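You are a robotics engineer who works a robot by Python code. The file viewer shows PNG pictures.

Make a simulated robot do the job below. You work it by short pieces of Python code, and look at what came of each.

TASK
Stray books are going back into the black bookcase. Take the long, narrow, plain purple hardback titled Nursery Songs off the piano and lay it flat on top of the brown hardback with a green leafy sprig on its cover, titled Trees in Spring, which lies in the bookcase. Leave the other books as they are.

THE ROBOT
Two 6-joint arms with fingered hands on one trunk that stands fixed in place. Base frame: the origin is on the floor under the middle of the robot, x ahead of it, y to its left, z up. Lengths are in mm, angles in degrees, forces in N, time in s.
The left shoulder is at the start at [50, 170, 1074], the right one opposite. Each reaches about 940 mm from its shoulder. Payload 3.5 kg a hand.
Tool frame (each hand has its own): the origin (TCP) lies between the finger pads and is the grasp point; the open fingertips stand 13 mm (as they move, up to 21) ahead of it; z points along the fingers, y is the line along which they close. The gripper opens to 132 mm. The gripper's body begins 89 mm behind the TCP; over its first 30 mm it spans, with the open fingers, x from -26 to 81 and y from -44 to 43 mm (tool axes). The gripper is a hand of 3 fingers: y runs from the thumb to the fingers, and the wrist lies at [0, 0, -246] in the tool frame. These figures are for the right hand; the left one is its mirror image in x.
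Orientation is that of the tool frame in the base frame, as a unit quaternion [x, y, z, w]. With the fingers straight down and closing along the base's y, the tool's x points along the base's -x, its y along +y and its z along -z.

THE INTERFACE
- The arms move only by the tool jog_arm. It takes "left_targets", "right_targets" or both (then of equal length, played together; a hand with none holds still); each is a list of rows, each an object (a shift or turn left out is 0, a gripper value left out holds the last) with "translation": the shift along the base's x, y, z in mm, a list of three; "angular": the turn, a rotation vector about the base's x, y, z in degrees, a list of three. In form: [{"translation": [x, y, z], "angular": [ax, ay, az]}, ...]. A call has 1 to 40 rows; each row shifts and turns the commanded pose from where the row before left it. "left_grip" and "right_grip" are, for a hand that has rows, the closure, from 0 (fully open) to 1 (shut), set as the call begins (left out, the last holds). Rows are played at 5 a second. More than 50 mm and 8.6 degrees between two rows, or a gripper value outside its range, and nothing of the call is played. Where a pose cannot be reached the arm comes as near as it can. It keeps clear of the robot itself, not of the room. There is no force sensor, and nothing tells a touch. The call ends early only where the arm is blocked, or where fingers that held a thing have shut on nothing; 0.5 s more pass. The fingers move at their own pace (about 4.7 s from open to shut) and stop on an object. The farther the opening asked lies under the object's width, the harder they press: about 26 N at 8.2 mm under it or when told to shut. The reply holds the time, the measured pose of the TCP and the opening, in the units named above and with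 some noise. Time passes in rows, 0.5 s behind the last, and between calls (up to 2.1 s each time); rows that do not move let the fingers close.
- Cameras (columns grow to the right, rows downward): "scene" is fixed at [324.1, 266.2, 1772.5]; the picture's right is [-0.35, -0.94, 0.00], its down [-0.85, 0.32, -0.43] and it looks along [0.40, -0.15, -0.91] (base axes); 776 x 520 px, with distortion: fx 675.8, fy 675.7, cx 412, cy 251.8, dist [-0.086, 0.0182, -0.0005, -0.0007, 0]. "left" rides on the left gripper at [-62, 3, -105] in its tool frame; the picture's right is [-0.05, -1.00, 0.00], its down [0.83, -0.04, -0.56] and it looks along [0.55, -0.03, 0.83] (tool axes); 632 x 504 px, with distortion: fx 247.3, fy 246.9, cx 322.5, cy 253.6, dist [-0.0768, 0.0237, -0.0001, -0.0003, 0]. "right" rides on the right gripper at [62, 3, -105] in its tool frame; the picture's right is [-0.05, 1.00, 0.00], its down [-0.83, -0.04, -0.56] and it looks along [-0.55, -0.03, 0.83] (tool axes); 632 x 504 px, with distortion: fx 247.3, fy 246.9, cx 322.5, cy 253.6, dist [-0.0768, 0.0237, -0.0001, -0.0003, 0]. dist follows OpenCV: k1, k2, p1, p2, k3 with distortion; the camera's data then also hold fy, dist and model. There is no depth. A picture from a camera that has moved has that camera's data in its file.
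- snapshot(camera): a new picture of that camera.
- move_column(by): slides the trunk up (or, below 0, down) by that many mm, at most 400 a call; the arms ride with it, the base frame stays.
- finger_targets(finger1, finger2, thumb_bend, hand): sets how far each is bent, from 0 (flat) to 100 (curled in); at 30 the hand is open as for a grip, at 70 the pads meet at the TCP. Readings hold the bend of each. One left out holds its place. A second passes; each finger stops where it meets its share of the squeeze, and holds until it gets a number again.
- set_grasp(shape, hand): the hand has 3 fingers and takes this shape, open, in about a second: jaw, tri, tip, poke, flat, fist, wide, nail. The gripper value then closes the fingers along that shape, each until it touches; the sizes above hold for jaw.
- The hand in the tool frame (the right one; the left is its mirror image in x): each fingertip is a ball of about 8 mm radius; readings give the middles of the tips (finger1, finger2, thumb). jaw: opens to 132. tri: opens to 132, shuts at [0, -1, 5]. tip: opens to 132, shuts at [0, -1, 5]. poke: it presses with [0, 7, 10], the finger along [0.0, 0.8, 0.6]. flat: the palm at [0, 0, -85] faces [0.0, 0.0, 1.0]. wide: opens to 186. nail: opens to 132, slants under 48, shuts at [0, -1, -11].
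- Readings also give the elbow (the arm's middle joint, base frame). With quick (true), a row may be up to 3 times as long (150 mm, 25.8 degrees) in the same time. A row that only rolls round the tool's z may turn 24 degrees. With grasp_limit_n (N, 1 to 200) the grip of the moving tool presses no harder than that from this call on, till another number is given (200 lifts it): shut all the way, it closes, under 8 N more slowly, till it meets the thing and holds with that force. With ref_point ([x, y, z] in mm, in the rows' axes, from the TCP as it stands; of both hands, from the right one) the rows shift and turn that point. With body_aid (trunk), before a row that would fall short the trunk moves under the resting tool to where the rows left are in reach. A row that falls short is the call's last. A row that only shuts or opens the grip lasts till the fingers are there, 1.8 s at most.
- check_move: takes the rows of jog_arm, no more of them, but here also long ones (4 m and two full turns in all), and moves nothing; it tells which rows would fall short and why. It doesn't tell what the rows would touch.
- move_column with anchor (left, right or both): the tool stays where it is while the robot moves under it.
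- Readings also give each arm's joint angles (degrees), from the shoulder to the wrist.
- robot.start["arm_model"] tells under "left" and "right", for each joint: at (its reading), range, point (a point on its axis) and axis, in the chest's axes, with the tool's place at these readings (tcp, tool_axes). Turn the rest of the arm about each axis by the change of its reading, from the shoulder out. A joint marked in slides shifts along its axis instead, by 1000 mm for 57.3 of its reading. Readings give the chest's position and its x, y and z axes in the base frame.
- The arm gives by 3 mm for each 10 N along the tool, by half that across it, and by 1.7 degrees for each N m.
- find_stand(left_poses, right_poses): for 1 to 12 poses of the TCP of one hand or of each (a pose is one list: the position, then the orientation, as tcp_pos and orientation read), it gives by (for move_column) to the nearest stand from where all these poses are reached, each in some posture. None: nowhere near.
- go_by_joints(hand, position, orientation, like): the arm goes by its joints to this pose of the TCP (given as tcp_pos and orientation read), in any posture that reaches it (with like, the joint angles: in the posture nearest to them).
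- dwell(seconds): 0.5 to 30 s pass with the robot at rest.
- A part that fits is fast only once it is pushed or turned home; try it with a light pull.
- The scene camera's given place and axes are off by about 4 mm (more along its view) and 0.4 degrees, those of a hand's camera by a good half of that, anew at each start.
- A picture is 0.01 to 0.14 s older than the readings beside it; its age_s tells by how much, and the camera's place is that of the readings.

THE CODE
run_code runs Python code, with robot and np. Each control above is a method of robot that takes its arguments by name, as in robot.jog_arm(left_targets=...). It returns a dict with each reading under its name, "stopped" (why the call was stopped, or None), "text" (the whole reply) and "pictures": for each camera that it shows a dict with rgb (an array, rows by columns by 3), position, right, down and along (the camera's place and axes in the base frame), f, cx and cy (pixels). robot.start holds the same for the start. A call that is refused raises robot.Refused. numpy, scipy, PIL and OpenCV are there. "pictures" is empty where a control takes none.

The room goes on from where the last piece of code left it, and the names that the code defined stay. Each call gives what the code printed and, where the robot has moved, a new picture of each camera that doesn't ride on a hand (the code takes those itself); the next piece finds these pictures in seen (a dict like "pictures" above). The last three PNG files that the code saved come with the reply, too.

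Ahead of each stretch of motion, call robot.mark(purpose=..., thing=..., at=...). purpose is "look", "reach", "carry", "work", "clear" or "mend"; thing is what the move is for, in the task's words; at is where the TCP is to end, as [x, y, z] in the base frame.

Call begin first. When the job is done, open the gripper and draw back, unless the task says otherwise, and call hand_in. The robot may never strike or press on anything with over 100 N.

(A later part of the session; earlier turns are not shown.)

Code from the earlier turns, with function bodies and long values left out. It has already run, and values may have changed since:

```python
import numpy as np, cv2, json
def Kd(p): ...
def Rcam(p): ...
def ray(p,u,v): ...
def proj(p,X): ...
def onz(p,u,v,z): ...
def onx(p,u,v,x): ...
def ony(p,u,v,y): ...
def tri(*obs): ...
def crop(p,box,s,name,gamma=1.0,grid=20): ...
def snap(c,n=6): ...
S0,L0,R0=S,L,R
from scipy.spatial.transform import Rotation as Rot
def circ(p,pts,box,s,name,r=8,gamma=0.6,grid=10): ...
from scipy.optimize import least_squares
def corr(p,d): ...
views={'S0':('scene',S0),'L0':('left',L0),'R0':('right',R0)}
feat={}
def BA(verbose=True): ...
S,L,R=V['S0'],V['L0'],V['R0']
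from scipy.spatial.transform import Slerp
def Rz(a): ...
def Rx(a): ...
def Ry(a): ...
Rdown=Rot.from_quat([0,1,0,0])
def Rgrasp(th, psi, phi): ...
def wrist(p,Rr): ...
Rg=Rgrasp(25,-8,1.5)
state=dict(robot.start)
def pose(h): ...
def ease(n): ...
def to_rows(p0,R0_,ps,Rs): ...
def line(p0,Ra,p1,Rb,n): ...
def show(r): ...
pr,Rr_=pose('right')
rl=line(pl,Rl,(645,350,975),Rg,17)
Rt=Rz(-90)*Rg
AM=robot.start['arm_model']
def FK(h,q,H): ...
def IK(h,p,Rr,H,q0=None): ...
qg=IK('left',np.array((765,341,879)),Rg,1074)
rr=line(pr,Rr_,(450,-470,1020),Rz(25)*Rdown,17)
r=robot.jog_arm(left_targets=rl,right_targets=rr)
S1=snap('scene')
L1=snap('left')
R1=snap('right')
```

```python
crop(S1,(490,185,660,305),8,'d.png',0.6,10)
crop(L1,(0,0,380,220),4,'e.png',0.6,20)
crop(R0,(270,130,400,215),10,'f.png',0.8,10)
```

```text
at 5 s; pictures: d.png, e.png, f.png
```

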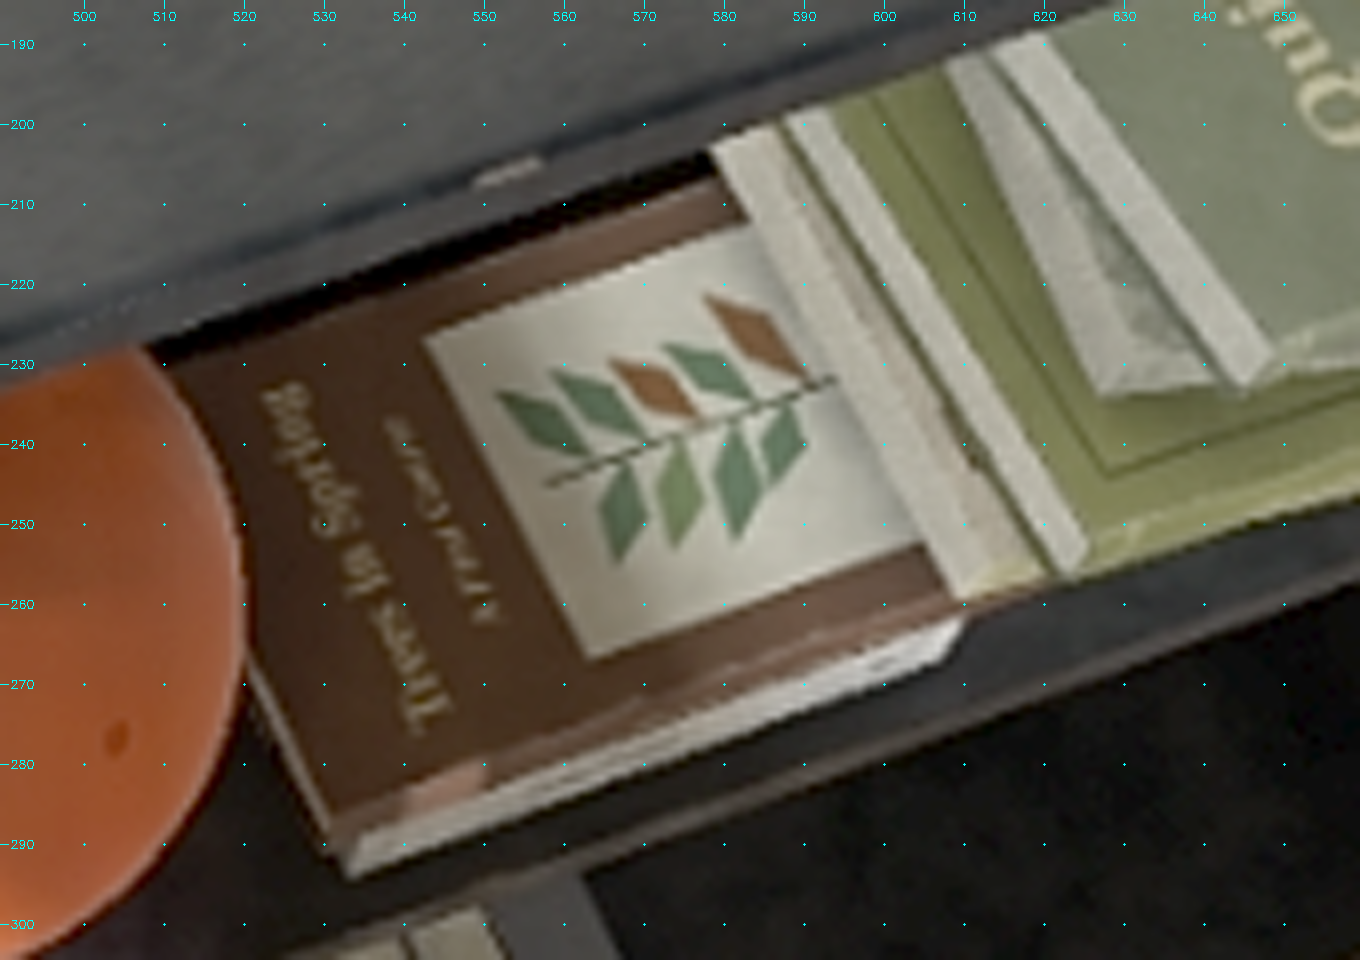

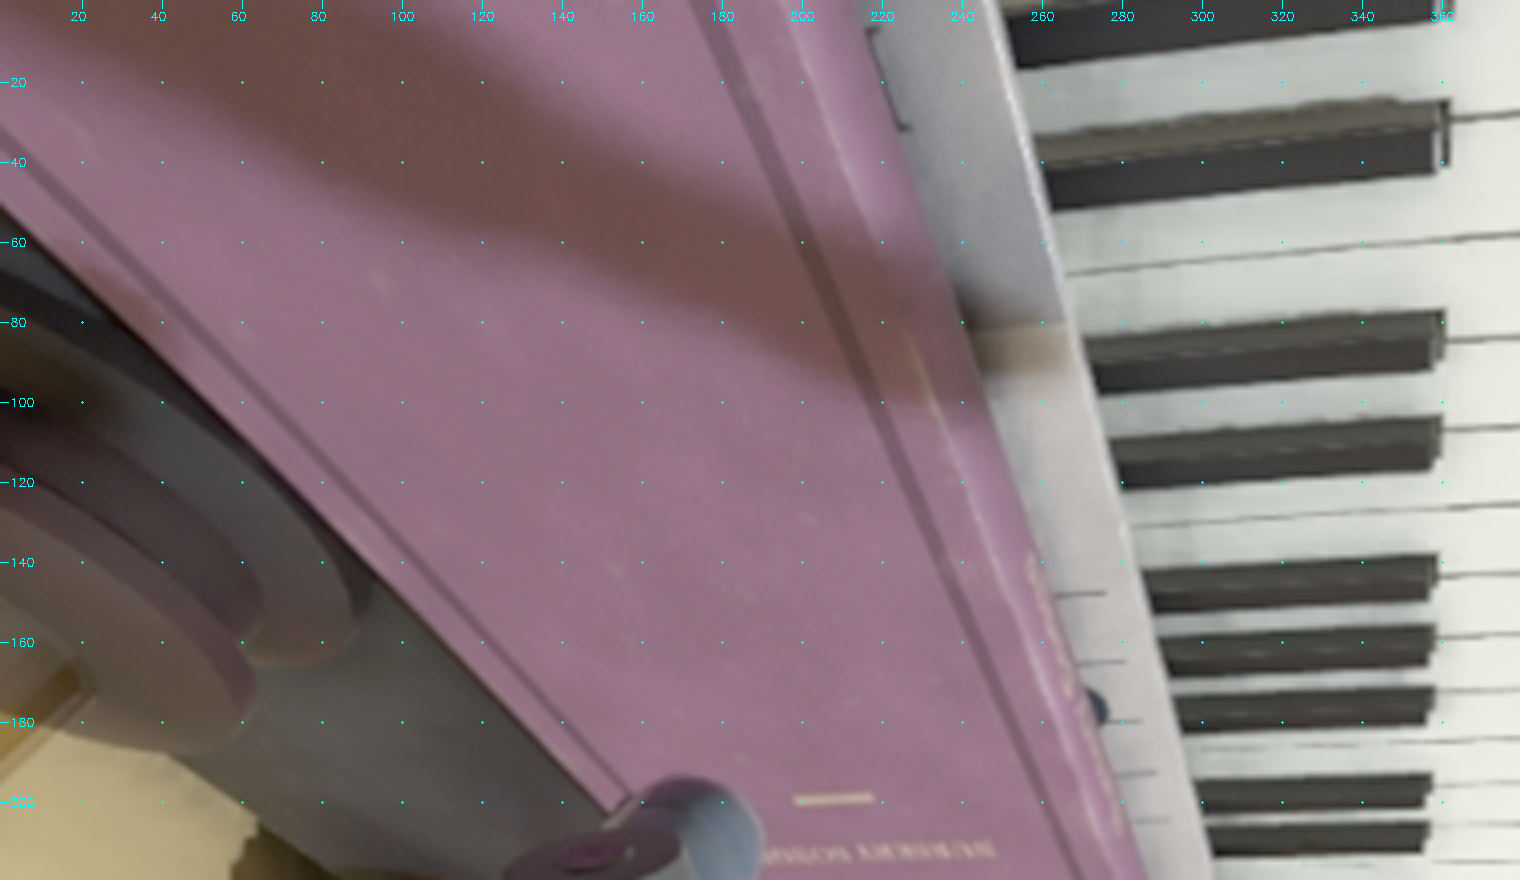

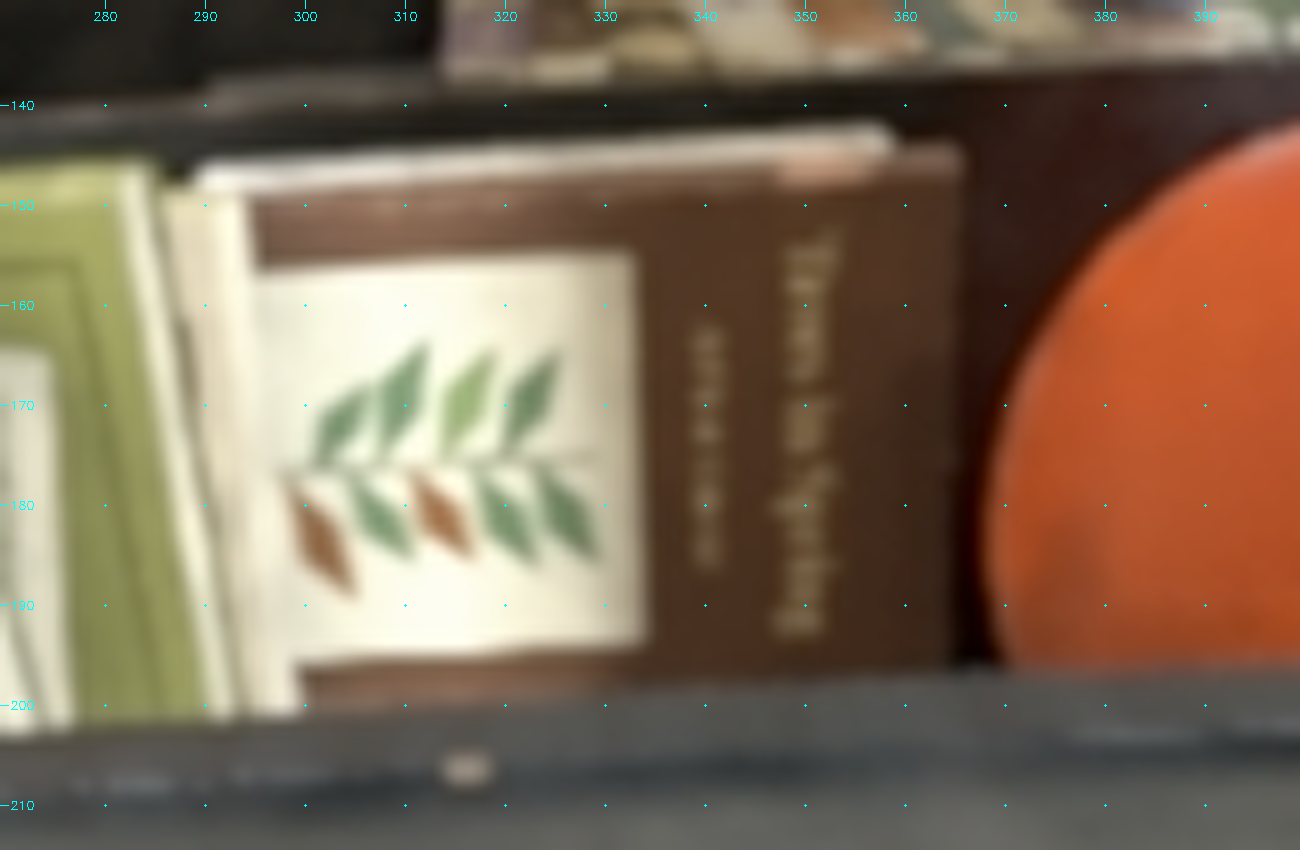

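```python
views.update({'L1':('left',L1),'R1':('right',R1)})
feat['panel front']={'S0':(563.2,267.2),'R0':(332.8,154.7),'R1':(387,264.3)}
feat['panel back']={'S0':(542.3,227),'R0':(334,193.7),'R1':(370.7,288.7)}
feat['bowl dot']['R1']=(442.5,298)
feat['redleaf']={'S0':(583.8,226.7),'R0':(301.6,183.5),'R1':(351.3,274.5)}
feat['redleaf2']={'S0':(571.2,233),'R0':(313.6,181.2),'R1':(361.4,275.3)}
feat['white low FL']={'S0':(533.3,294.3),'R0':(357,141.7),'R1':(404.5,256.5)}
feat['white low FR']={'S0':(607.5,267.5),'R0':(290,146),'R1':(353.5,239)}
feat['brown FL top']={'S0':(531,286),'R0':(365.7,147),'R1':(413,268)}
feat['olive frame']={'S0':(628,243.7),'R0':(277,156),'R1':(350.5,256)}
feat['olive FL']={'S0':(625.5,252),'R0':(281.5,148),'R1':(358.5,253)}
feat['white2 FL']={'S0':(627.5,233.8),'R0':(274.7,164.7),'R1':(344,260.3)}
feat['chip1']['R1']=(432.5,393)
for n,a,b in [('bar1',(212.6,273.3),(198,199.8)),('bar2',(215.8,286),(217.8,198.6)),('frame FL',(162.2,332.2),(282,247.8)),('frame BL',(148,268.8),(202.5,248.8)),
  ('grey FL',(174.5,354.7),(307,233.5)),('l1',(208.2,337),(292,204.4)),('l2',(220,333),(288.7,192.6)),('l3',(231.5,328.8),(285,179.7)),('l4',(243.3,324.8),(281,164.8)),('l5',(254.8,320.7),(276,147.6)),
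  ('page',(84.3,289.3),(230.5,270.3))]:
    feat[n]={'S0':a,'L1':b}
feat['grey shadow edge']['L1']=(266,79.5)
feat['grey FL']['L0']=(207.5,6)
pl,Rl=pose('left'); tl=pl+Rl.apply(state['left_fingertips']); print(tl, proj(S,tl))
D,V,X=BA()
crop(S1,(230,240,320,400),7,'a.png',0.6,10)
crop(R1,(200,190,480,410),5,'b.png',0.5,20)
```

```text
[[716.30203641 331.60673001 968.26032466]
 [718.89268059 352.80690289 978.53803026]
 [568.86022892 362.42098229 969.63337284]] [[263.64462032 268.70043874]
 [245.70950785 269.1519631 ]
 [271.67422479 380.9293883 ]]
scene [-5.96  0.99 -2.16 -0.58 -0.02 -0.07]
left [-1.64 -1.62  1.14 -0.13 -0.06  0.02]
right [-1.48  1.52 -1.39  0.04 -0.05  0.07]
panel front [ 701.7 -181.8  581.6] {'S0': [-0.1, -0.0], 'R0': [-0.0, -0.2], 'R1': [-0.1, 0.1]}
panel back [ 796.  -181.7  581. ] {'S0': [-0.0, -0.6], 'R0': [0.0, -0.2], 'R1': [0.2, -0.4]}
brown FL top [ 687.9 -106.6  581.9] {'S0': [-0.1, 0.2], 'R0': [-0.1, -0.3], 'R1': [-0.3, 0.7]}
chip1 [ 673.9 -210.4  950.1] {'S0': [0.0, 0.2], 'R0': [0.0, 0.1], 'R1': [-0.1, 0.1]}
bowl dot [694.3 -41.5 669.1] {'S0': [0.0, -0.0], 'R0': [0.1, -0.1], 'R1': [-0.2, 0.1]}
green FL [ 688.8 -335.8  665. ] {'S0': [0.3, 0.3], 'R0': [0.2, 0.4]}
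olive FL [ 673.  -290.   625.7] {'S0': [0.2, 0.3], 'R0': [0.3, 0.0], 'R1': [-0.4, 0.3]}
white low FL [ 685.1 -119.8  532.5] {'S0': [0.2, 0.2], 'R0': [0.2, 0.3], 'R1': [-0.1, -0.0]}
white low FR [ 685.4 -284.9  532.3] {'S0': [-0.1, -0.3], 'R0': [-0.1, -0.1], 'R1': [0.2, -0.3]}
redleaf [ 766.1 -259.3  582.7] {'S0': [0.2, -0.3], 'R0': [0.3, 0.2], 'R1': [0.2, -0.7]}
redleaf2 [ 762.6 -230.   580.2] {'S0': [0.1, 0.1], 'R0': [0.2, 0.1], 'R1': [-0.1, -0.0]}
foot1 [551.1 204.4  19.6] {'S0': [-0.1, -0.1], 'R0': [-0.1, -0.3]}
foot2 [551.6 172.4  10.7] {'S0': [0.1, 0.1], 'R0': [0.1, 0.2]}
grey corner [684.9 216.3 864.1] {'S0': [0.0, -0.7], 'L0': [-0.1, 0.2]}
grey shadow edge [684.  320.8 865.7] {'S0': [0.2, -0.5], 'L0': [-0.1, -0.4], 'L1': [0.7, -0.0]}
key corner [568.7 234.2 757. ] {'S0': [0.3, -0.7], 'L0': [-0.7, 0.3]}
black key last [622.1 278.8 759.4] {'S0': [-0.2, 0.4], 'L0': [0.3, -0.2]}
black key 2 [621.7 305.  759.2] {'S0': [-0.3, 0.5], 'L0': [0.5, -0.2]}
olive frame [ 688.4 -303.2  624. ] {'S0': [-0.2, -0.1], 'R0': [-0.2, -0.3], 'R1': [-0.0, 0.1]}
white2 FL [ 707.  -312.2  623.3] {'S0': [-0.3, 0.2], 'R0': [-0.6, -0.1], 'R1': [0.0, 0.3]}
bar1 [773.8 408.6 885.4] {'S0': [-0.0, 0.3], 'L1': [-0.2, 0.0]}
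bar2 [753.7 408.9 884.7] {'S0': [0.0, 0.1], 'L1': [-0.0, 0.0]}
frame FL [712.7 496.6 884.3] {'S0': [0.1, 0.2], 'L1': [-0.2, 0.1]}
frame BL [815.7 495.6 884.9] {'S0': [0.0, -0.6], 'L1': [0.4, -0.0]}
grey FL [682.8 492.  866.8] {'S0': [-0.4, -0.4], 'L1': [-0.2, -0.0], 'L0': [0.1, 0.3]}
l1 [691.  440.7 866.1] {'S0': [0.0, 0.1], 'L1': [-0.1, 0.0]}
l2 [690.8 423.4 866.2] {'S0': [0.0, 0.1], 'L1': [-0.1, 0.0]}
l3 [690.7 406.4 866.6] {'S0': [0.1, 0.2], 'L1': [-0.2, 0.1]}
l4 [690.4 389.  866.9] {'S0': [0.1, 0.3], 'L1': [-0.2, 0.1]}
l5 [690.7 372.1 866.1] {'S0': [0.2, 0.4], 'L1': [-0.2, 0.1]}
page [828.6 598.5 862.3] {'S0': [-0.0, -0.1], 'L1': [0.1, -0.0]}
S0 [-0.2  0.1]
S0 [-0.6 -0.6]
S0 [0.1 0.3]
S0 [-0.8 -0.7]
R0 [-0.5 -0.7]
R0 [ 0.5 -0. ]
R0 [-0.3  0.9]
L0 [-0.3 -1.9]
L0 [-0.   0.5]
L0 [ 0.7 -0.3]
at 5 s; pictures: a.png, b.png
```

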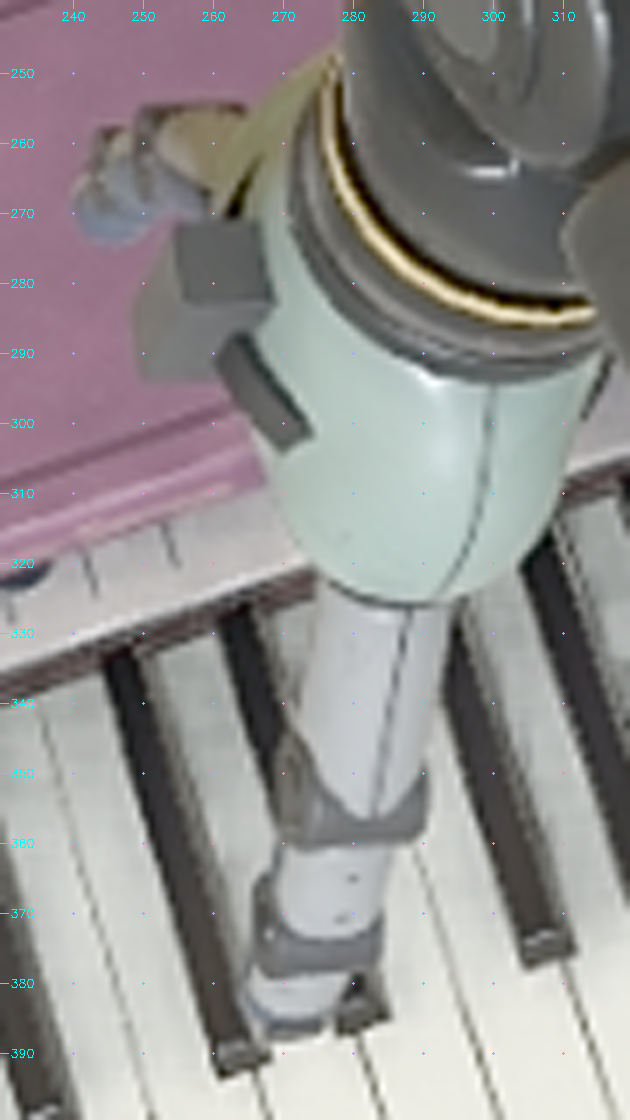

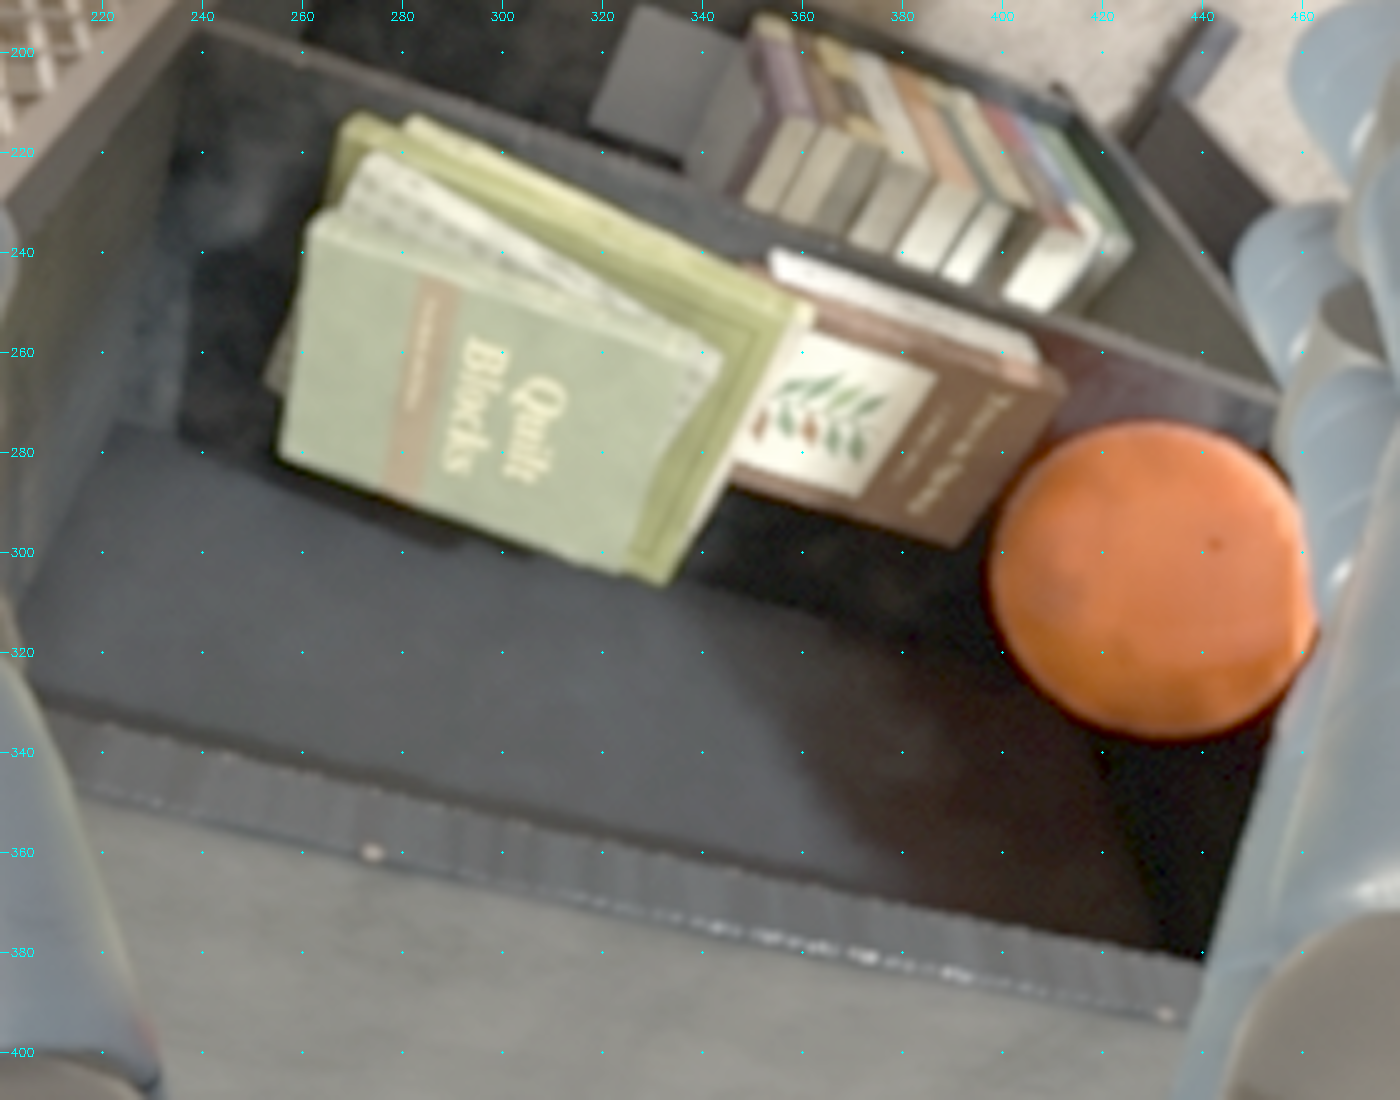

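```python
S,L,R,Lb,Rb=V['S0'],V['L0'],V['R0'],V['L1'],V['R1']
def plane(p,a,b):
    o,w1=ray(p,*a); _,w2=ray(p,*b); n=np.cross(w1,w2); return o,n/np.linalg.norm(n)
def hit(p,uv,pl_):
    o,w=ray(p,*uv); return (o+w*((pl_[0]-o)@pl_[1])/(w@pl_[1])).round(1)
pp=plane(R,(294.3,150),(299.7,200))
print('pale bottom edge',hit(S,(609,259.5),pp),hit(S,(578,203),pp))
pp=plane(R,(284.8,148),(293.3,200))
print('olive bottom edge',hit(S,(622,257),pp),hit(S,(586.5,200),pp))
pp=plane(R,(281.3,148),(290,200))
print('olive top edge',hit(S,(625.5,252),pp),hit(S,(592.5,198),pp), hit(Rb,(332,307),pp))
print('pale far',onz(Rb,336,301,605),onz(Rb,362,252,605))
print('brown corners',[onz(Rb,*a,581.5).round(1) for a in [(413,268),(390,298.7),(345,285.5),(348,243)]])
print('back wall foot',[onz(Rb,*a,532).round(1) for a in [(222,274),(340,306),(390,319)]])
# ball
obs=[(S,(520.3,260)),(S,(507,227.5)),(S,(516,242)),(S,(508,291)),(S,(490,304.5)),(S,(473,308.3)),(S,(447,300.5)),(R,(367.7,182)),(R,(411,140)),(R,(450,178)),(R,(380,152)),(Rb,(397.3,303)),(Rb,(430,273.7)),(Rb,(434,337.3)),(Rb,(455,329)),(Rb,(453,282.5)),(Rb,(408,326.7))]
def fb(x):
    r=[]
    for p,uv in obs:
        o,w=ray(p,*uv); r.append(np.linalg.norm(np.cross(x[:3]-o,w))-x[3])
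    return r
s=least_squares(fb,[750,-20,620,85]); print('ball',s.x.round(1),np.round(s.fun,1))
print('purple top',[onz(S,*a,885).round(1) for a in [(339.7,199.2),(366,269),(152,342),(135,266.7),(248,230)]])
print('purple top L1',[onz(Lb,*a,885).round(1) for a in [(0,50.5),(80,131),(151,203),(197,0),(244,130),(291,255),(203,255.7)]])
print('spine sil',[onz(Lb,*a,872).round(1) for a in [(211.5,0),(256.5,130),(292,234)]],[onz(S,*a,872).round(1) for a in [(171.5,342),(267,309.5),(356.5,279)]])
print('thermo base',[onz(S,*a,862).round(1) for a in [(245,221.5),(260,217.5),(230,218),(270,208),(272,197)]],[onz(Lb,*a,862).round(1) for a in [(0,66),(20,78),(92,146)]])
crop(S1,(200,150,300,240),10,'a.png',0.45,10)
```

```text
pale bottom edge [ 680.9 -267.9  593.3] [ 814.4 -268.2  590.8]
olive bottom edge [ 671.7 -286.3  609.9] [ 809.9 -282.1  602.1]
olive top edge [ 674.8 -291.6  622.1] [ 803.  -287.7  618.4] [ 856.5 -282.6  636.8]
pale far [ 859.29276982 -267.58580092  605.        ] [ 677.39743996 -274.10879893  605.        ]
brown corners [array([ 685.9, -106.8,  581.5]), array([ 812.1, -107.3,  581.5]), array([ 813.2, -257.8,  581.5]), array([ 678.4, -310.4,  581.5])]
back wall foot [array([ 948.6, -609.4,  532. ]), array([ 941.2, -214. ,  532. ]), array([937.3, -20.6, 532. ])]
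ball [762.9 -12.8 620.   90.2] [-0.5 -0.9 -1.6 -2.3 -1.3 -0.7 -1.9  0.8  0.4 -1.   3.4  0.6  0.7  1.1
  1.8  2.2 -0.9]
purple top [array([824.9, 199.6, 885. ]), array([703.2, 199.8, 885. ]), array([703.7, 512.9, 885. ]), array([824.8, 513.3, 885. ]), array([823.7, 342.5, 885. ])]
purple top L1 [array([824.5, 287.7, 885. ]), array([827.1, 332.6, 885. ]), array([826.2, 410.1, 885. ]), array([701.9, 276.5, 885. ]), array([703.2, 343.4, 885. ]), array([704.5, 512.4, 885. ]), array([824.9, 512.6, 885. ])]
spine sil [array([700.1, 279.3, 872. ]), array([699.5, 351.9, 872. ]), array([699.3, 485.4, 872. ])] [array([699.6, 490.3, 872. ]), array([699.2, 350.7, 872. ]), array([698.7, 216.6, 872. ])]
thermo base [array([852.3, 344.9, 862. ]), array([850.8, 321.6, 862. ]), array([866.4, 365.1, 862. ]), array([861.3, 302.8, 862. ]), array([878.8, 294.7, 862. ])] [array([864.1, 300.1, 862. ]), array([859.6, 306.5, 862. ]), array([858.5, 358.7, 862. ])]
at 5 s; pictures: a.png
```

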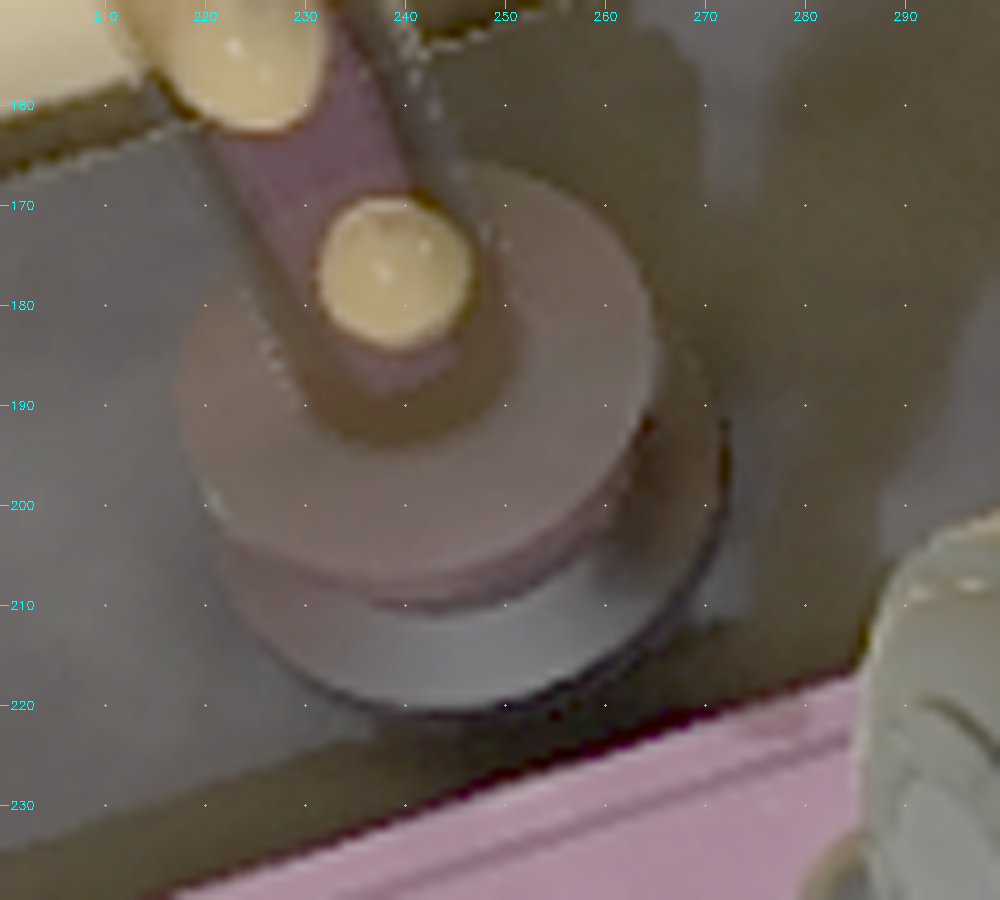

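```python
def intool(p,pos,Rr):
    q=dict(p); q['position']=Rr.inv().apply(p['position']-pos)
    for k in ['right','down','along']: q[k]=Rr.inv().apply(p[k])
    return q
LT=intool(Lb,pl,Rl); print(LT['position'])
print('finger joints',onx(LT,149,214,-21).round(1),onx(LT,120,262,-21.5).round(1),'edges',onx(LT,126,219,-21).round(1),onx(LT,170,211,-21).round(1),onx(LT,85,273,-21.5).round(1),onx(LT,155,257,-21.5).round(1))
print('thumb joints',onx(LT,492,251,-10).round(1),onx(LT,511,300,-10.5).round(1),'edges',onx(LT,516,260,-10).round(1),onx(LT,470,247,-10).round(1),onx(LT,545,318,-10.5).round(1))
print('green FR',tri((S,714,199),(R,186,174),(Rb,261,236)),'olive FR',tri((S,714,222),(R,190,155),(Rb,268,214)))
Rt_=np.array(state['left_fingertips'])
for th in (21,23,25,27):
  for psi in (-6,-8,-10):
    for phi in (0,0.7):
        Rg=Rgrasp(th,psi,phi); p=np.array([761.5,339,880]); w=wrist(p,Rg)
        Rt=Rz(-90)*Rg; w2=wrist((730,-186,596),Rt)
        print(th,psi,phi,np.linalg.norm(w-[49.8,169.8,1074.6]).round(1),np.linalg.norm(w2[:2]-[49.8,169.8]).round(1),(p+Rg.apply(Rt_)).round(1).tolist())
```

```text
[ -62.56194253    4.27078585 -102.77575496]
finger joints [-21.   68.7 -18.8] [-21.5  58.2 -50.1] edges [-21.   74.6 -23.6] [-21.   62.1 -15.6] [-21.5  64.  -55.4] [-21.5  49.9 -47. ]
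thumb joints [-10.  -70.7 -17.4] [-10.5 -59.  -47.7] edges [-10.  -77.6 -23.6] [-10.  -61.9 -14.9] [-10.5 -65.1 -55.2]
green FR (array([ 717.3, -521.9,  613.7]), [1.3, 1.5, 2.1]) olive FR (array([ 684.6, -524.8,  564.1]), [2.4, 1.1, 1.3])
21 -6 0 708.1 686.4 [[834.8, 322.1, 871.5], [837.0, 344.0, 880.3], [686.5, 348.1, 876.3]]
21 -6 0.7 705.3 685.3 [[834.9, 322.1, 872.5], [837.0, 344.0, 881.2], [686.6, 348.1, 875.4]]
21 -8 0 705.1 685.2 [[834.2, 319.5, 871.5], [837.2, 341.3, 880.3], [686.9, 350.7, 876.3]]
21 -8 0.7 702.4 684.2 [[834.3, 319.5, 872.5], [837.2, 341.3, 881.2], [687.0, 350.7, 875.4]]
21 -10 0 702.1 684.1 [[833.5, 317.0, 871.5], [837.2, 338.7, 880.3], [687.4, 353.3, 876.3]]
21 -10 0.7 699.4 683.2 [[833.6, 317.0, 872.5], [837.2, 338.7, 881.2], [687.4, 353.3, 875.4]]
23 -6 0 706.2 679.2 [[834.9, 322.4, 871.2], [837.0, 344.0, 880.8], [686.6, 348.2, 876.3]]
23 -6 0.7 703.5 678.1 [[835.0, 322.3, 872.1], [837.0, 344.0, 881.7], [686.6, 348.2, 875.4]]
23 -8 0 703.0 677.9 [[834.2, 319.8, 871.2], [837.2, 341.3, 880.8], [686.9, 350.8, 876.3]]
23 -8 0.7 700.3 676.8 [[834.3, 319.8, 872.1], [837.1, 341.3, 881.7], [687.0, 350.8, 875.4]]
23 -10 0 699.7 676.6 [[833.5, 317.3, 871.2], [837.2, 338.7, 880.8], [687.4, 353.4, 876.3]]
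23 -10 0.7 697.1 675.7 [[833.6, 317.3, 872.1], [837.2, 338.7, 881.7], [687.4, 353.4, 875.4]]
25 -6 0 704.5 672.1 [[834.9, 322.7, 870.9], [837.0, 343.9, 881.2], [686.6, 348.4, 876.4]]
25 -6 0.7 701.8 670.9 [[835.0, 322.7, 871.8], [837.0, 343.9, 882.1], [686.6, 348.3, 875.5]]
25 -8 0 700.9 670.6 [[834.3, 320.1, 870.9], [837.2, 341.3, 881.2], [686.9, 351.0, 876.4]]
25 -8 0.7 698.3 669.6 [[834.4, 320.1, 871.8], [837.1, 341.3, 882.1], [687.0, 351.0, 875.5]]
25 -10 0 697.4 669.3 [[833.6, 317.6, 870.9], [837.2, 338.6, 881.2], [687.4, 353.6, 876.4]]
25 -10 0.7 694.8 668.3 [[833.7, 317.6, 871.8], [837.2, 338.6, 882.1], [687.5, 353.5, 875.5]]
27 -6 0 702.9 665.1 [[834.9, 323.0, 870.6], [837.0, 343.9, 881.7], [686.6, 348.5, 876.4]]
27 -6 0.7 700.2 663.9 [[835.0, 323.0, 871.5], [837.0, 343.9, 882.6], [686.6, 348.5, 875.5]]
27 -8 0 699.1 663.5 [[834.3, 320.4, 870.6], [837.1, 341.2, 881.7], [687.0, 351.1, 876.4]]
27 -8 0.7 696.4 662.5 [[834.4, 320.4, 871.5], [837.1, 341.2, 882.6], [687.0, 351.1, 875.5]]
27 -10 0 695.3 662.1 [[833.6, 317.9, 870.6], [837.2, 338.6, 881.7], [687.4, 353.7, 876.4]]
27 -10 0.7 692.7 661.1 [[833.7, 317.9, 871.5], [837.2, 338.6, 882.6], [687.5, 353.7, 875.5]]
at 5 s; pictures: none, as the robot has not moved
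```

```python
from scipy.interpolate import PchipInterpolator, CubicSpline
def bez(pts,s):
    pts=[np.array(p,float) for p in pts]
    while len(pts)>1: pts=[a+(b-a)*s for a,b in zip(pts[:-1],pts[1:])]
    return pts[0]
def curve(ctrl,Ra,Rb_,n):
    s=ease(n); sl=Slerp([0,1],Rot.concatenate([Ra,Rb_]))
    return to_rows(np.array(ctrl[0],float),Ra,[bez(ctrl,a) for a in s],[sl(min(a,1.)) for a in s])
Rg0=Rgrasp(25,-8,1.5); Rg=Rgrasp(25,-9,0.5)
print('orientation error',np.degrees((Rl*Rg0.inv()).as_rotvec()))
rows=curve([(644,350.3,975.3),(745,341,950),(759,340,913)],Rg0,Rg,7)
c=robot.check_move(left_targets=rows)['text']; print(c)
if 'every row' in c:
    robot.mark(purpose='reach',thing='purple hardback Nursery Songs',at=[762,340,880])
    r=robot.finger_targets(finger1=26,finger2=28,thumb_bend=27,hand='left')
    r=robot.jog_arm(left_targets=rows); show(r)
    S2=snap('scene');L2=snap('left')
    crop(L2,(0,0,632,504),2,'a.png',0.7,0); crop(S2,(190,150,380,340),6,'b.png',0.6,10)
```

```text
orientation error [-0.01755598 -0.05289847  0.01597048]
every row is in reach
left fingertips at the last pose, as now bent (base frame): [[831.0, 320.0, 905.0], [835.0, 341.0, 915.0], [686.0, 354.0, 910.0]]
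clock: 7.6
left_tcp_pos: [759.1, 339.5, 914.3]
left_orientation: [0.742, 0.635, 0.169, -0.138]
left_width: 141.8
left_shape: fingers
left_bend: [26.0, 28.0, 28.0]
left_fingertips: [[-11.9, 78.4, 2.9], [11.8, 75.1, 3.9], [0.0, -77.8, 2.6]]
left_joint angles: [5.6, 95.2, 0.0, 15.8, -24.1, -88.0, -15.2]
left_elbow: [640.0, 229.9, 1128.2]
right_tcp_pos: [450.7, -469.9, 1020.8]
right_orientation: [-0.213, 0.977, 0.001, 0.001]
right_width: 132.1
right_shape: jaw
right_bend: [30.0, 30.0, 30.0]
right_fingertips: [[12.4, 74.0, 4.3], [-12.6, 74.1, 4.9], [-0.3, -74.4, 3.2]]
right_joint angles: [36.9, 111.3, 0.0, 6.6, 0.1, -111.2, -151.4]
right_elbow: [375.8, -412.5, 1230.4]
left joints allow a turn about the tool's z of: [150.0, -180.0]
trunk travel left (down, up): [-559.0, 151.0]
chest position: [-0.5, -0.1, 1073.9]
chest axes: [[1.0, 0.0, -0.0002], [0.0, 1.0, 0.0003], [0.0002, -0.0003, 1.0]]
at 8 s; pictures: scene, a.png, b.png
```

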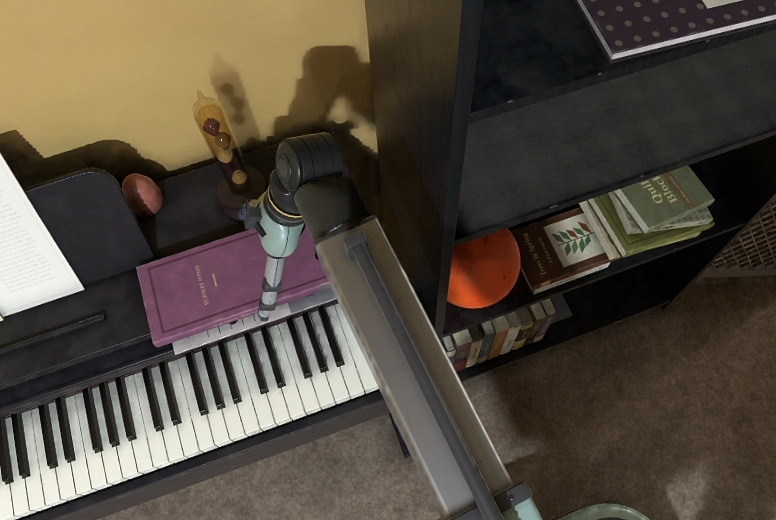

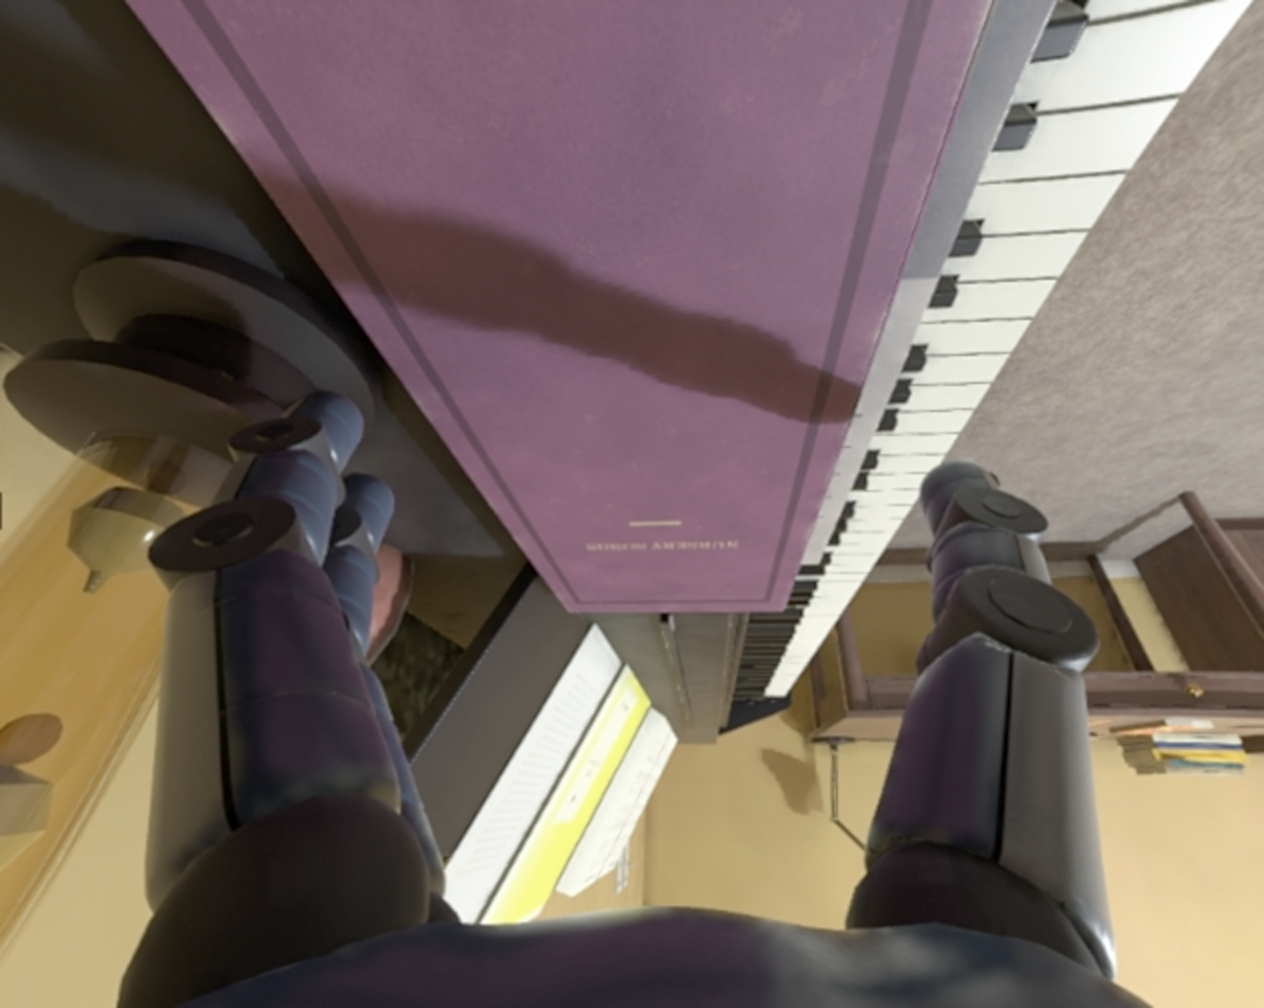

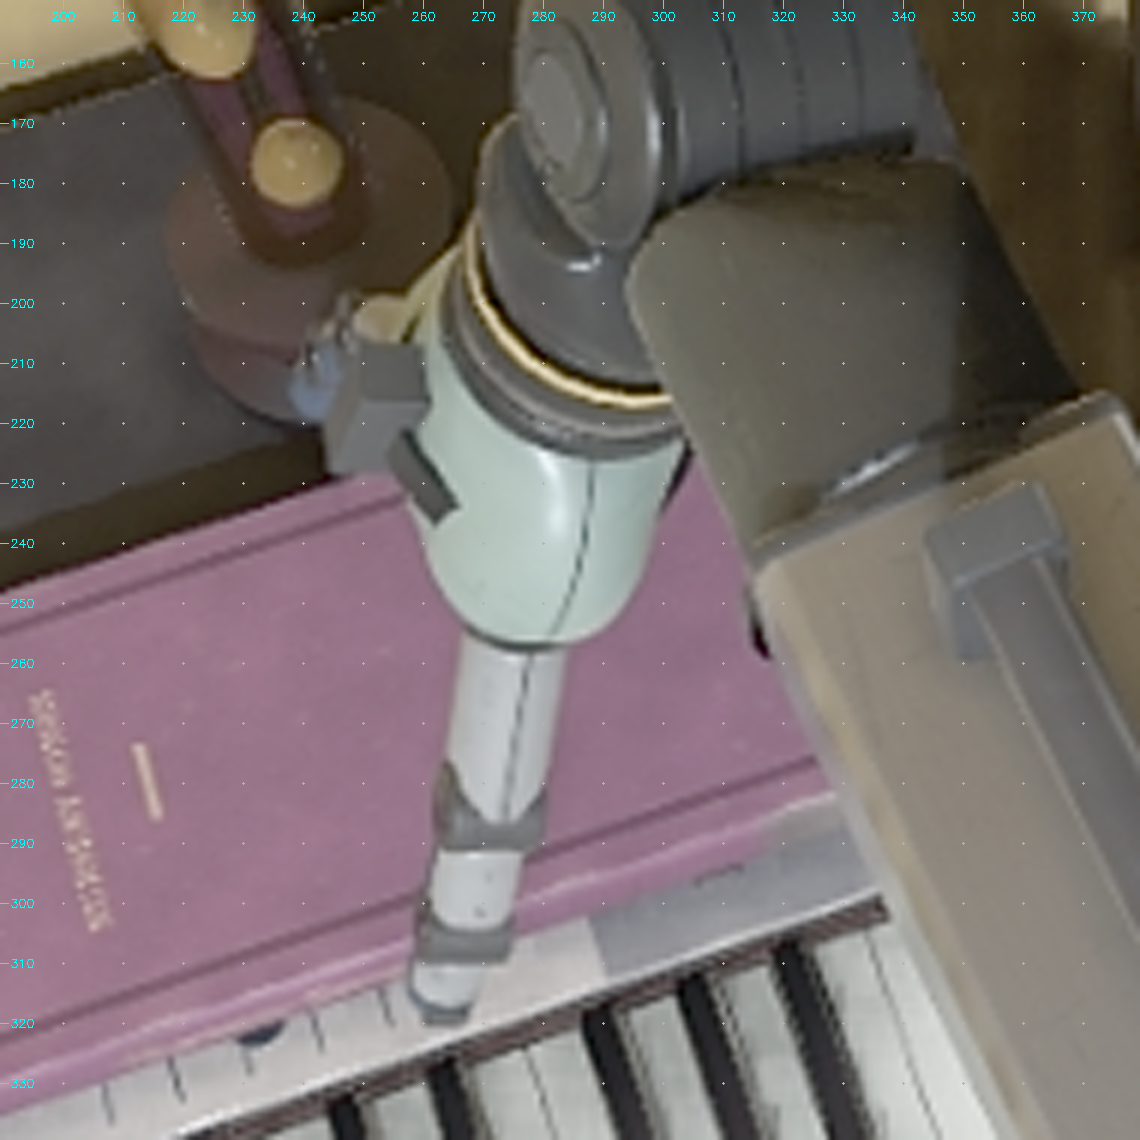

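```python
def edge_row(p,v,u0,u1,ch=None):
    a=p['rgb'][v-1:v+2,u0:u1].astype(float).mean(0); g=np.linalg.norm(np.diff(a,axis=0),axis=1); i=int(np.argmax(g))
    lo,hi=max(0,i-2),min(len(g),i+3); return u0+0.5+float((np.arange(lo,hi)*g[lo:hi]).sum()/g[lo:hi].sum())
crop(L2,(270,240,420,325),8,'a.png',0.7,10)
views['L2']=('left',L2)
feat['bar1']['L2']=(314.4,261.7);feat['bar2']['L2']=(340.2,261.1);feat['frame FL']['L2']=(383.3,300);feat['frame BL']['L2']=(286.3,300);feat['grey shadow edge']['L2']=(469.3,138.3);feat['page']['L2']=(297.3,311.5)
pl,Rl=pose('left'); tl=pl+Rl.apply(state['left_fingertips']); print(tl.round(1), proj(S,tl).round(1))
D,V,X=BA(False); S=V['S0']; Lc=V['L2']
for n in ['bar1','bar2','frame FL','frame BL','grey shadow edge','page']: print(n,X[n].round(1),(proj(Lc,X[n])[0]-feat[n]['L2']).round(1))
for v,a,b in [(10,72,492),(60,112,472),(120,158,455),(200,208,430),(260,254,408)]:
    print(v,onz(Lc,edge_row(L2,v,a-12,a+12),v,885).round(1),onz(Lc,edge_row(L2,v,b-7,b+6),v,885).round(1))
print('base',[onz(Lc,*a,862).round(1) for a in [(75,119.5),(110,126),(145,142),(175,169)]])
print(D)
```

```text
[[835.1 317.8 907.4]
 [835.2 339.9 916.5]
 [682.5 352.8 911.2]] [[259.  211.2]
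 [242.9 213. ]
 [263.2 311.1]]
bar1 [773.8 408.5 885.2] [-0.1  0.2]
bar2 [753.5 408.7 885. ] [-0. -0.]
frame FL [712.3 496.1 884.9] [-0.2 -0. ]
frame BL [817.1 496.1 883.9] [0.7 0.1]
grey shadow edge [683.9 320.8 866.1] [-0. -0.]
page [828.  597.9 863.5] [-0.  -0.3]
10 [824.4 254.3 885. ] [702.8 266.7 885. ]
60 [824.5 265.9 885. ] [702.7 278.6 885. ]
120 [824.6 286.9 885. ] [702.4 299.  885. ]
200 [824.5 334.5 885. ] [702.  344.2 885. ]
260 [824.5 403.2 885. ] [702. 410. 885.]
base [array([884.1, 293. , 862. ]), array([868.3, 298.3, 862. ]), array([856. , 309.4, 862. ]), array([850.3, 329. , 862. ])]
{'scene': array([-6.0098422 ,  1.13382894, -2.06707408, -0.57011057, -0.01805409,
       -0.07005785]), 'left': array([-1.63473792, -1.5400381 ,  1.2385031 , -0.11923999, -0.06888072,
        0.05133734]), 'right': array([-1.46808482,  1.51109211, -1.39204172,  0.03262421, -0.05763839,
        0.07030947])}
at 8 s; pictures: a.png
```

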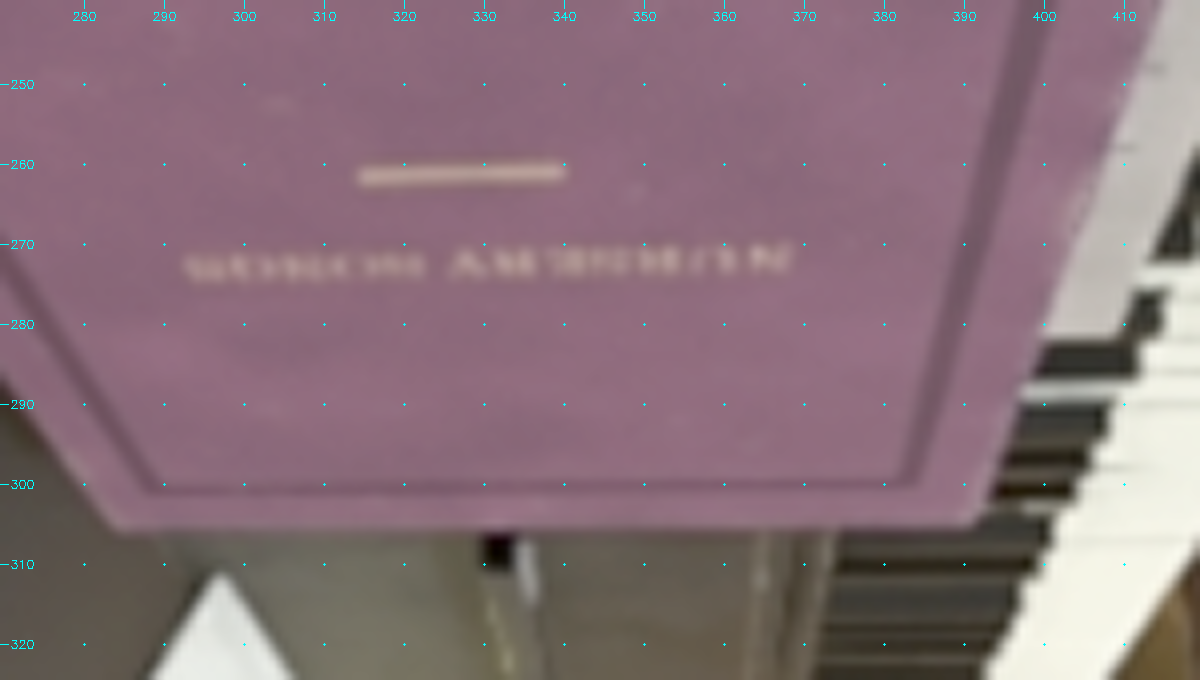

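```python
rows=curve([(0,0,0),(2.0,0.3,-12),(2.2,0.5,-33.5)],Rg,Rg,5)
c=robot.check_move(left_targets=rows)['text']; print(c)
if 'every row' in c:
    r=robot.jog_arm(left_targets=rows); show(r)
    L3=snap('left')
    crop(L3,(0,0,632,504),2,'a.png',0.7,0)
```

```text
every row is in reach
left fingertips at the last pose, as now bent (base frame): [[837.0, 319.0, 873.0], [839.0, 341.0, 882.0], [685.0, 354.0, 877.0]]
clock: 9.3
left_tcp_pos: [761.6, 339.3, 880.7]
left_orientation: [0.742, 0.635, 0.169, -0.137]
left_width: 144.1
left_shape: fingers
left_bend: [24.0, 28.0, 26.0]
left_fingertips: [[-12.3, 80.4, 3.3], [11.8, 75.1, 3.9], [0.3, -78.7, 3.7]]
left_joint angles: [5.6, 92.5, 0.0, 15.8, -24.1, -85.4, -14.0]
left_elbow: [643.4, 225.2, 1099.3]
right_tcp_pos: [450.7, -470.0, 1020.8]
right_orientation: [-0.213, 0.977, 0.001, 0.001]
right_width: 132.1
right_shape: jaw
right_bend: [30.0, 30.0, 30.0]
right_fingertips: [[12.4, 74.0, 4.3], [-12.6, 74.1, 4.9], [-0.3, -74.4, 3.2]]
right_joint angles: [36.9, 111.3, 0.0, 6.6, 0.1, -111.2, -151.4]
right_elbow: [375.8, -412.5, 1230.4]
left joints allow a turn about the tool's z of: [150.0, -180.0]
trunk travel left (down, up): [-559.0, 151.0]
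chest position: [-0.5, -0.1, 1073.9]
chest axes: [[1.0, 0.0, -0.0002], [0.0, 1.0, 0.0003], [0.0002, -0.0003, 1.0]]
at 9 s; pictures: scene, a.png
```

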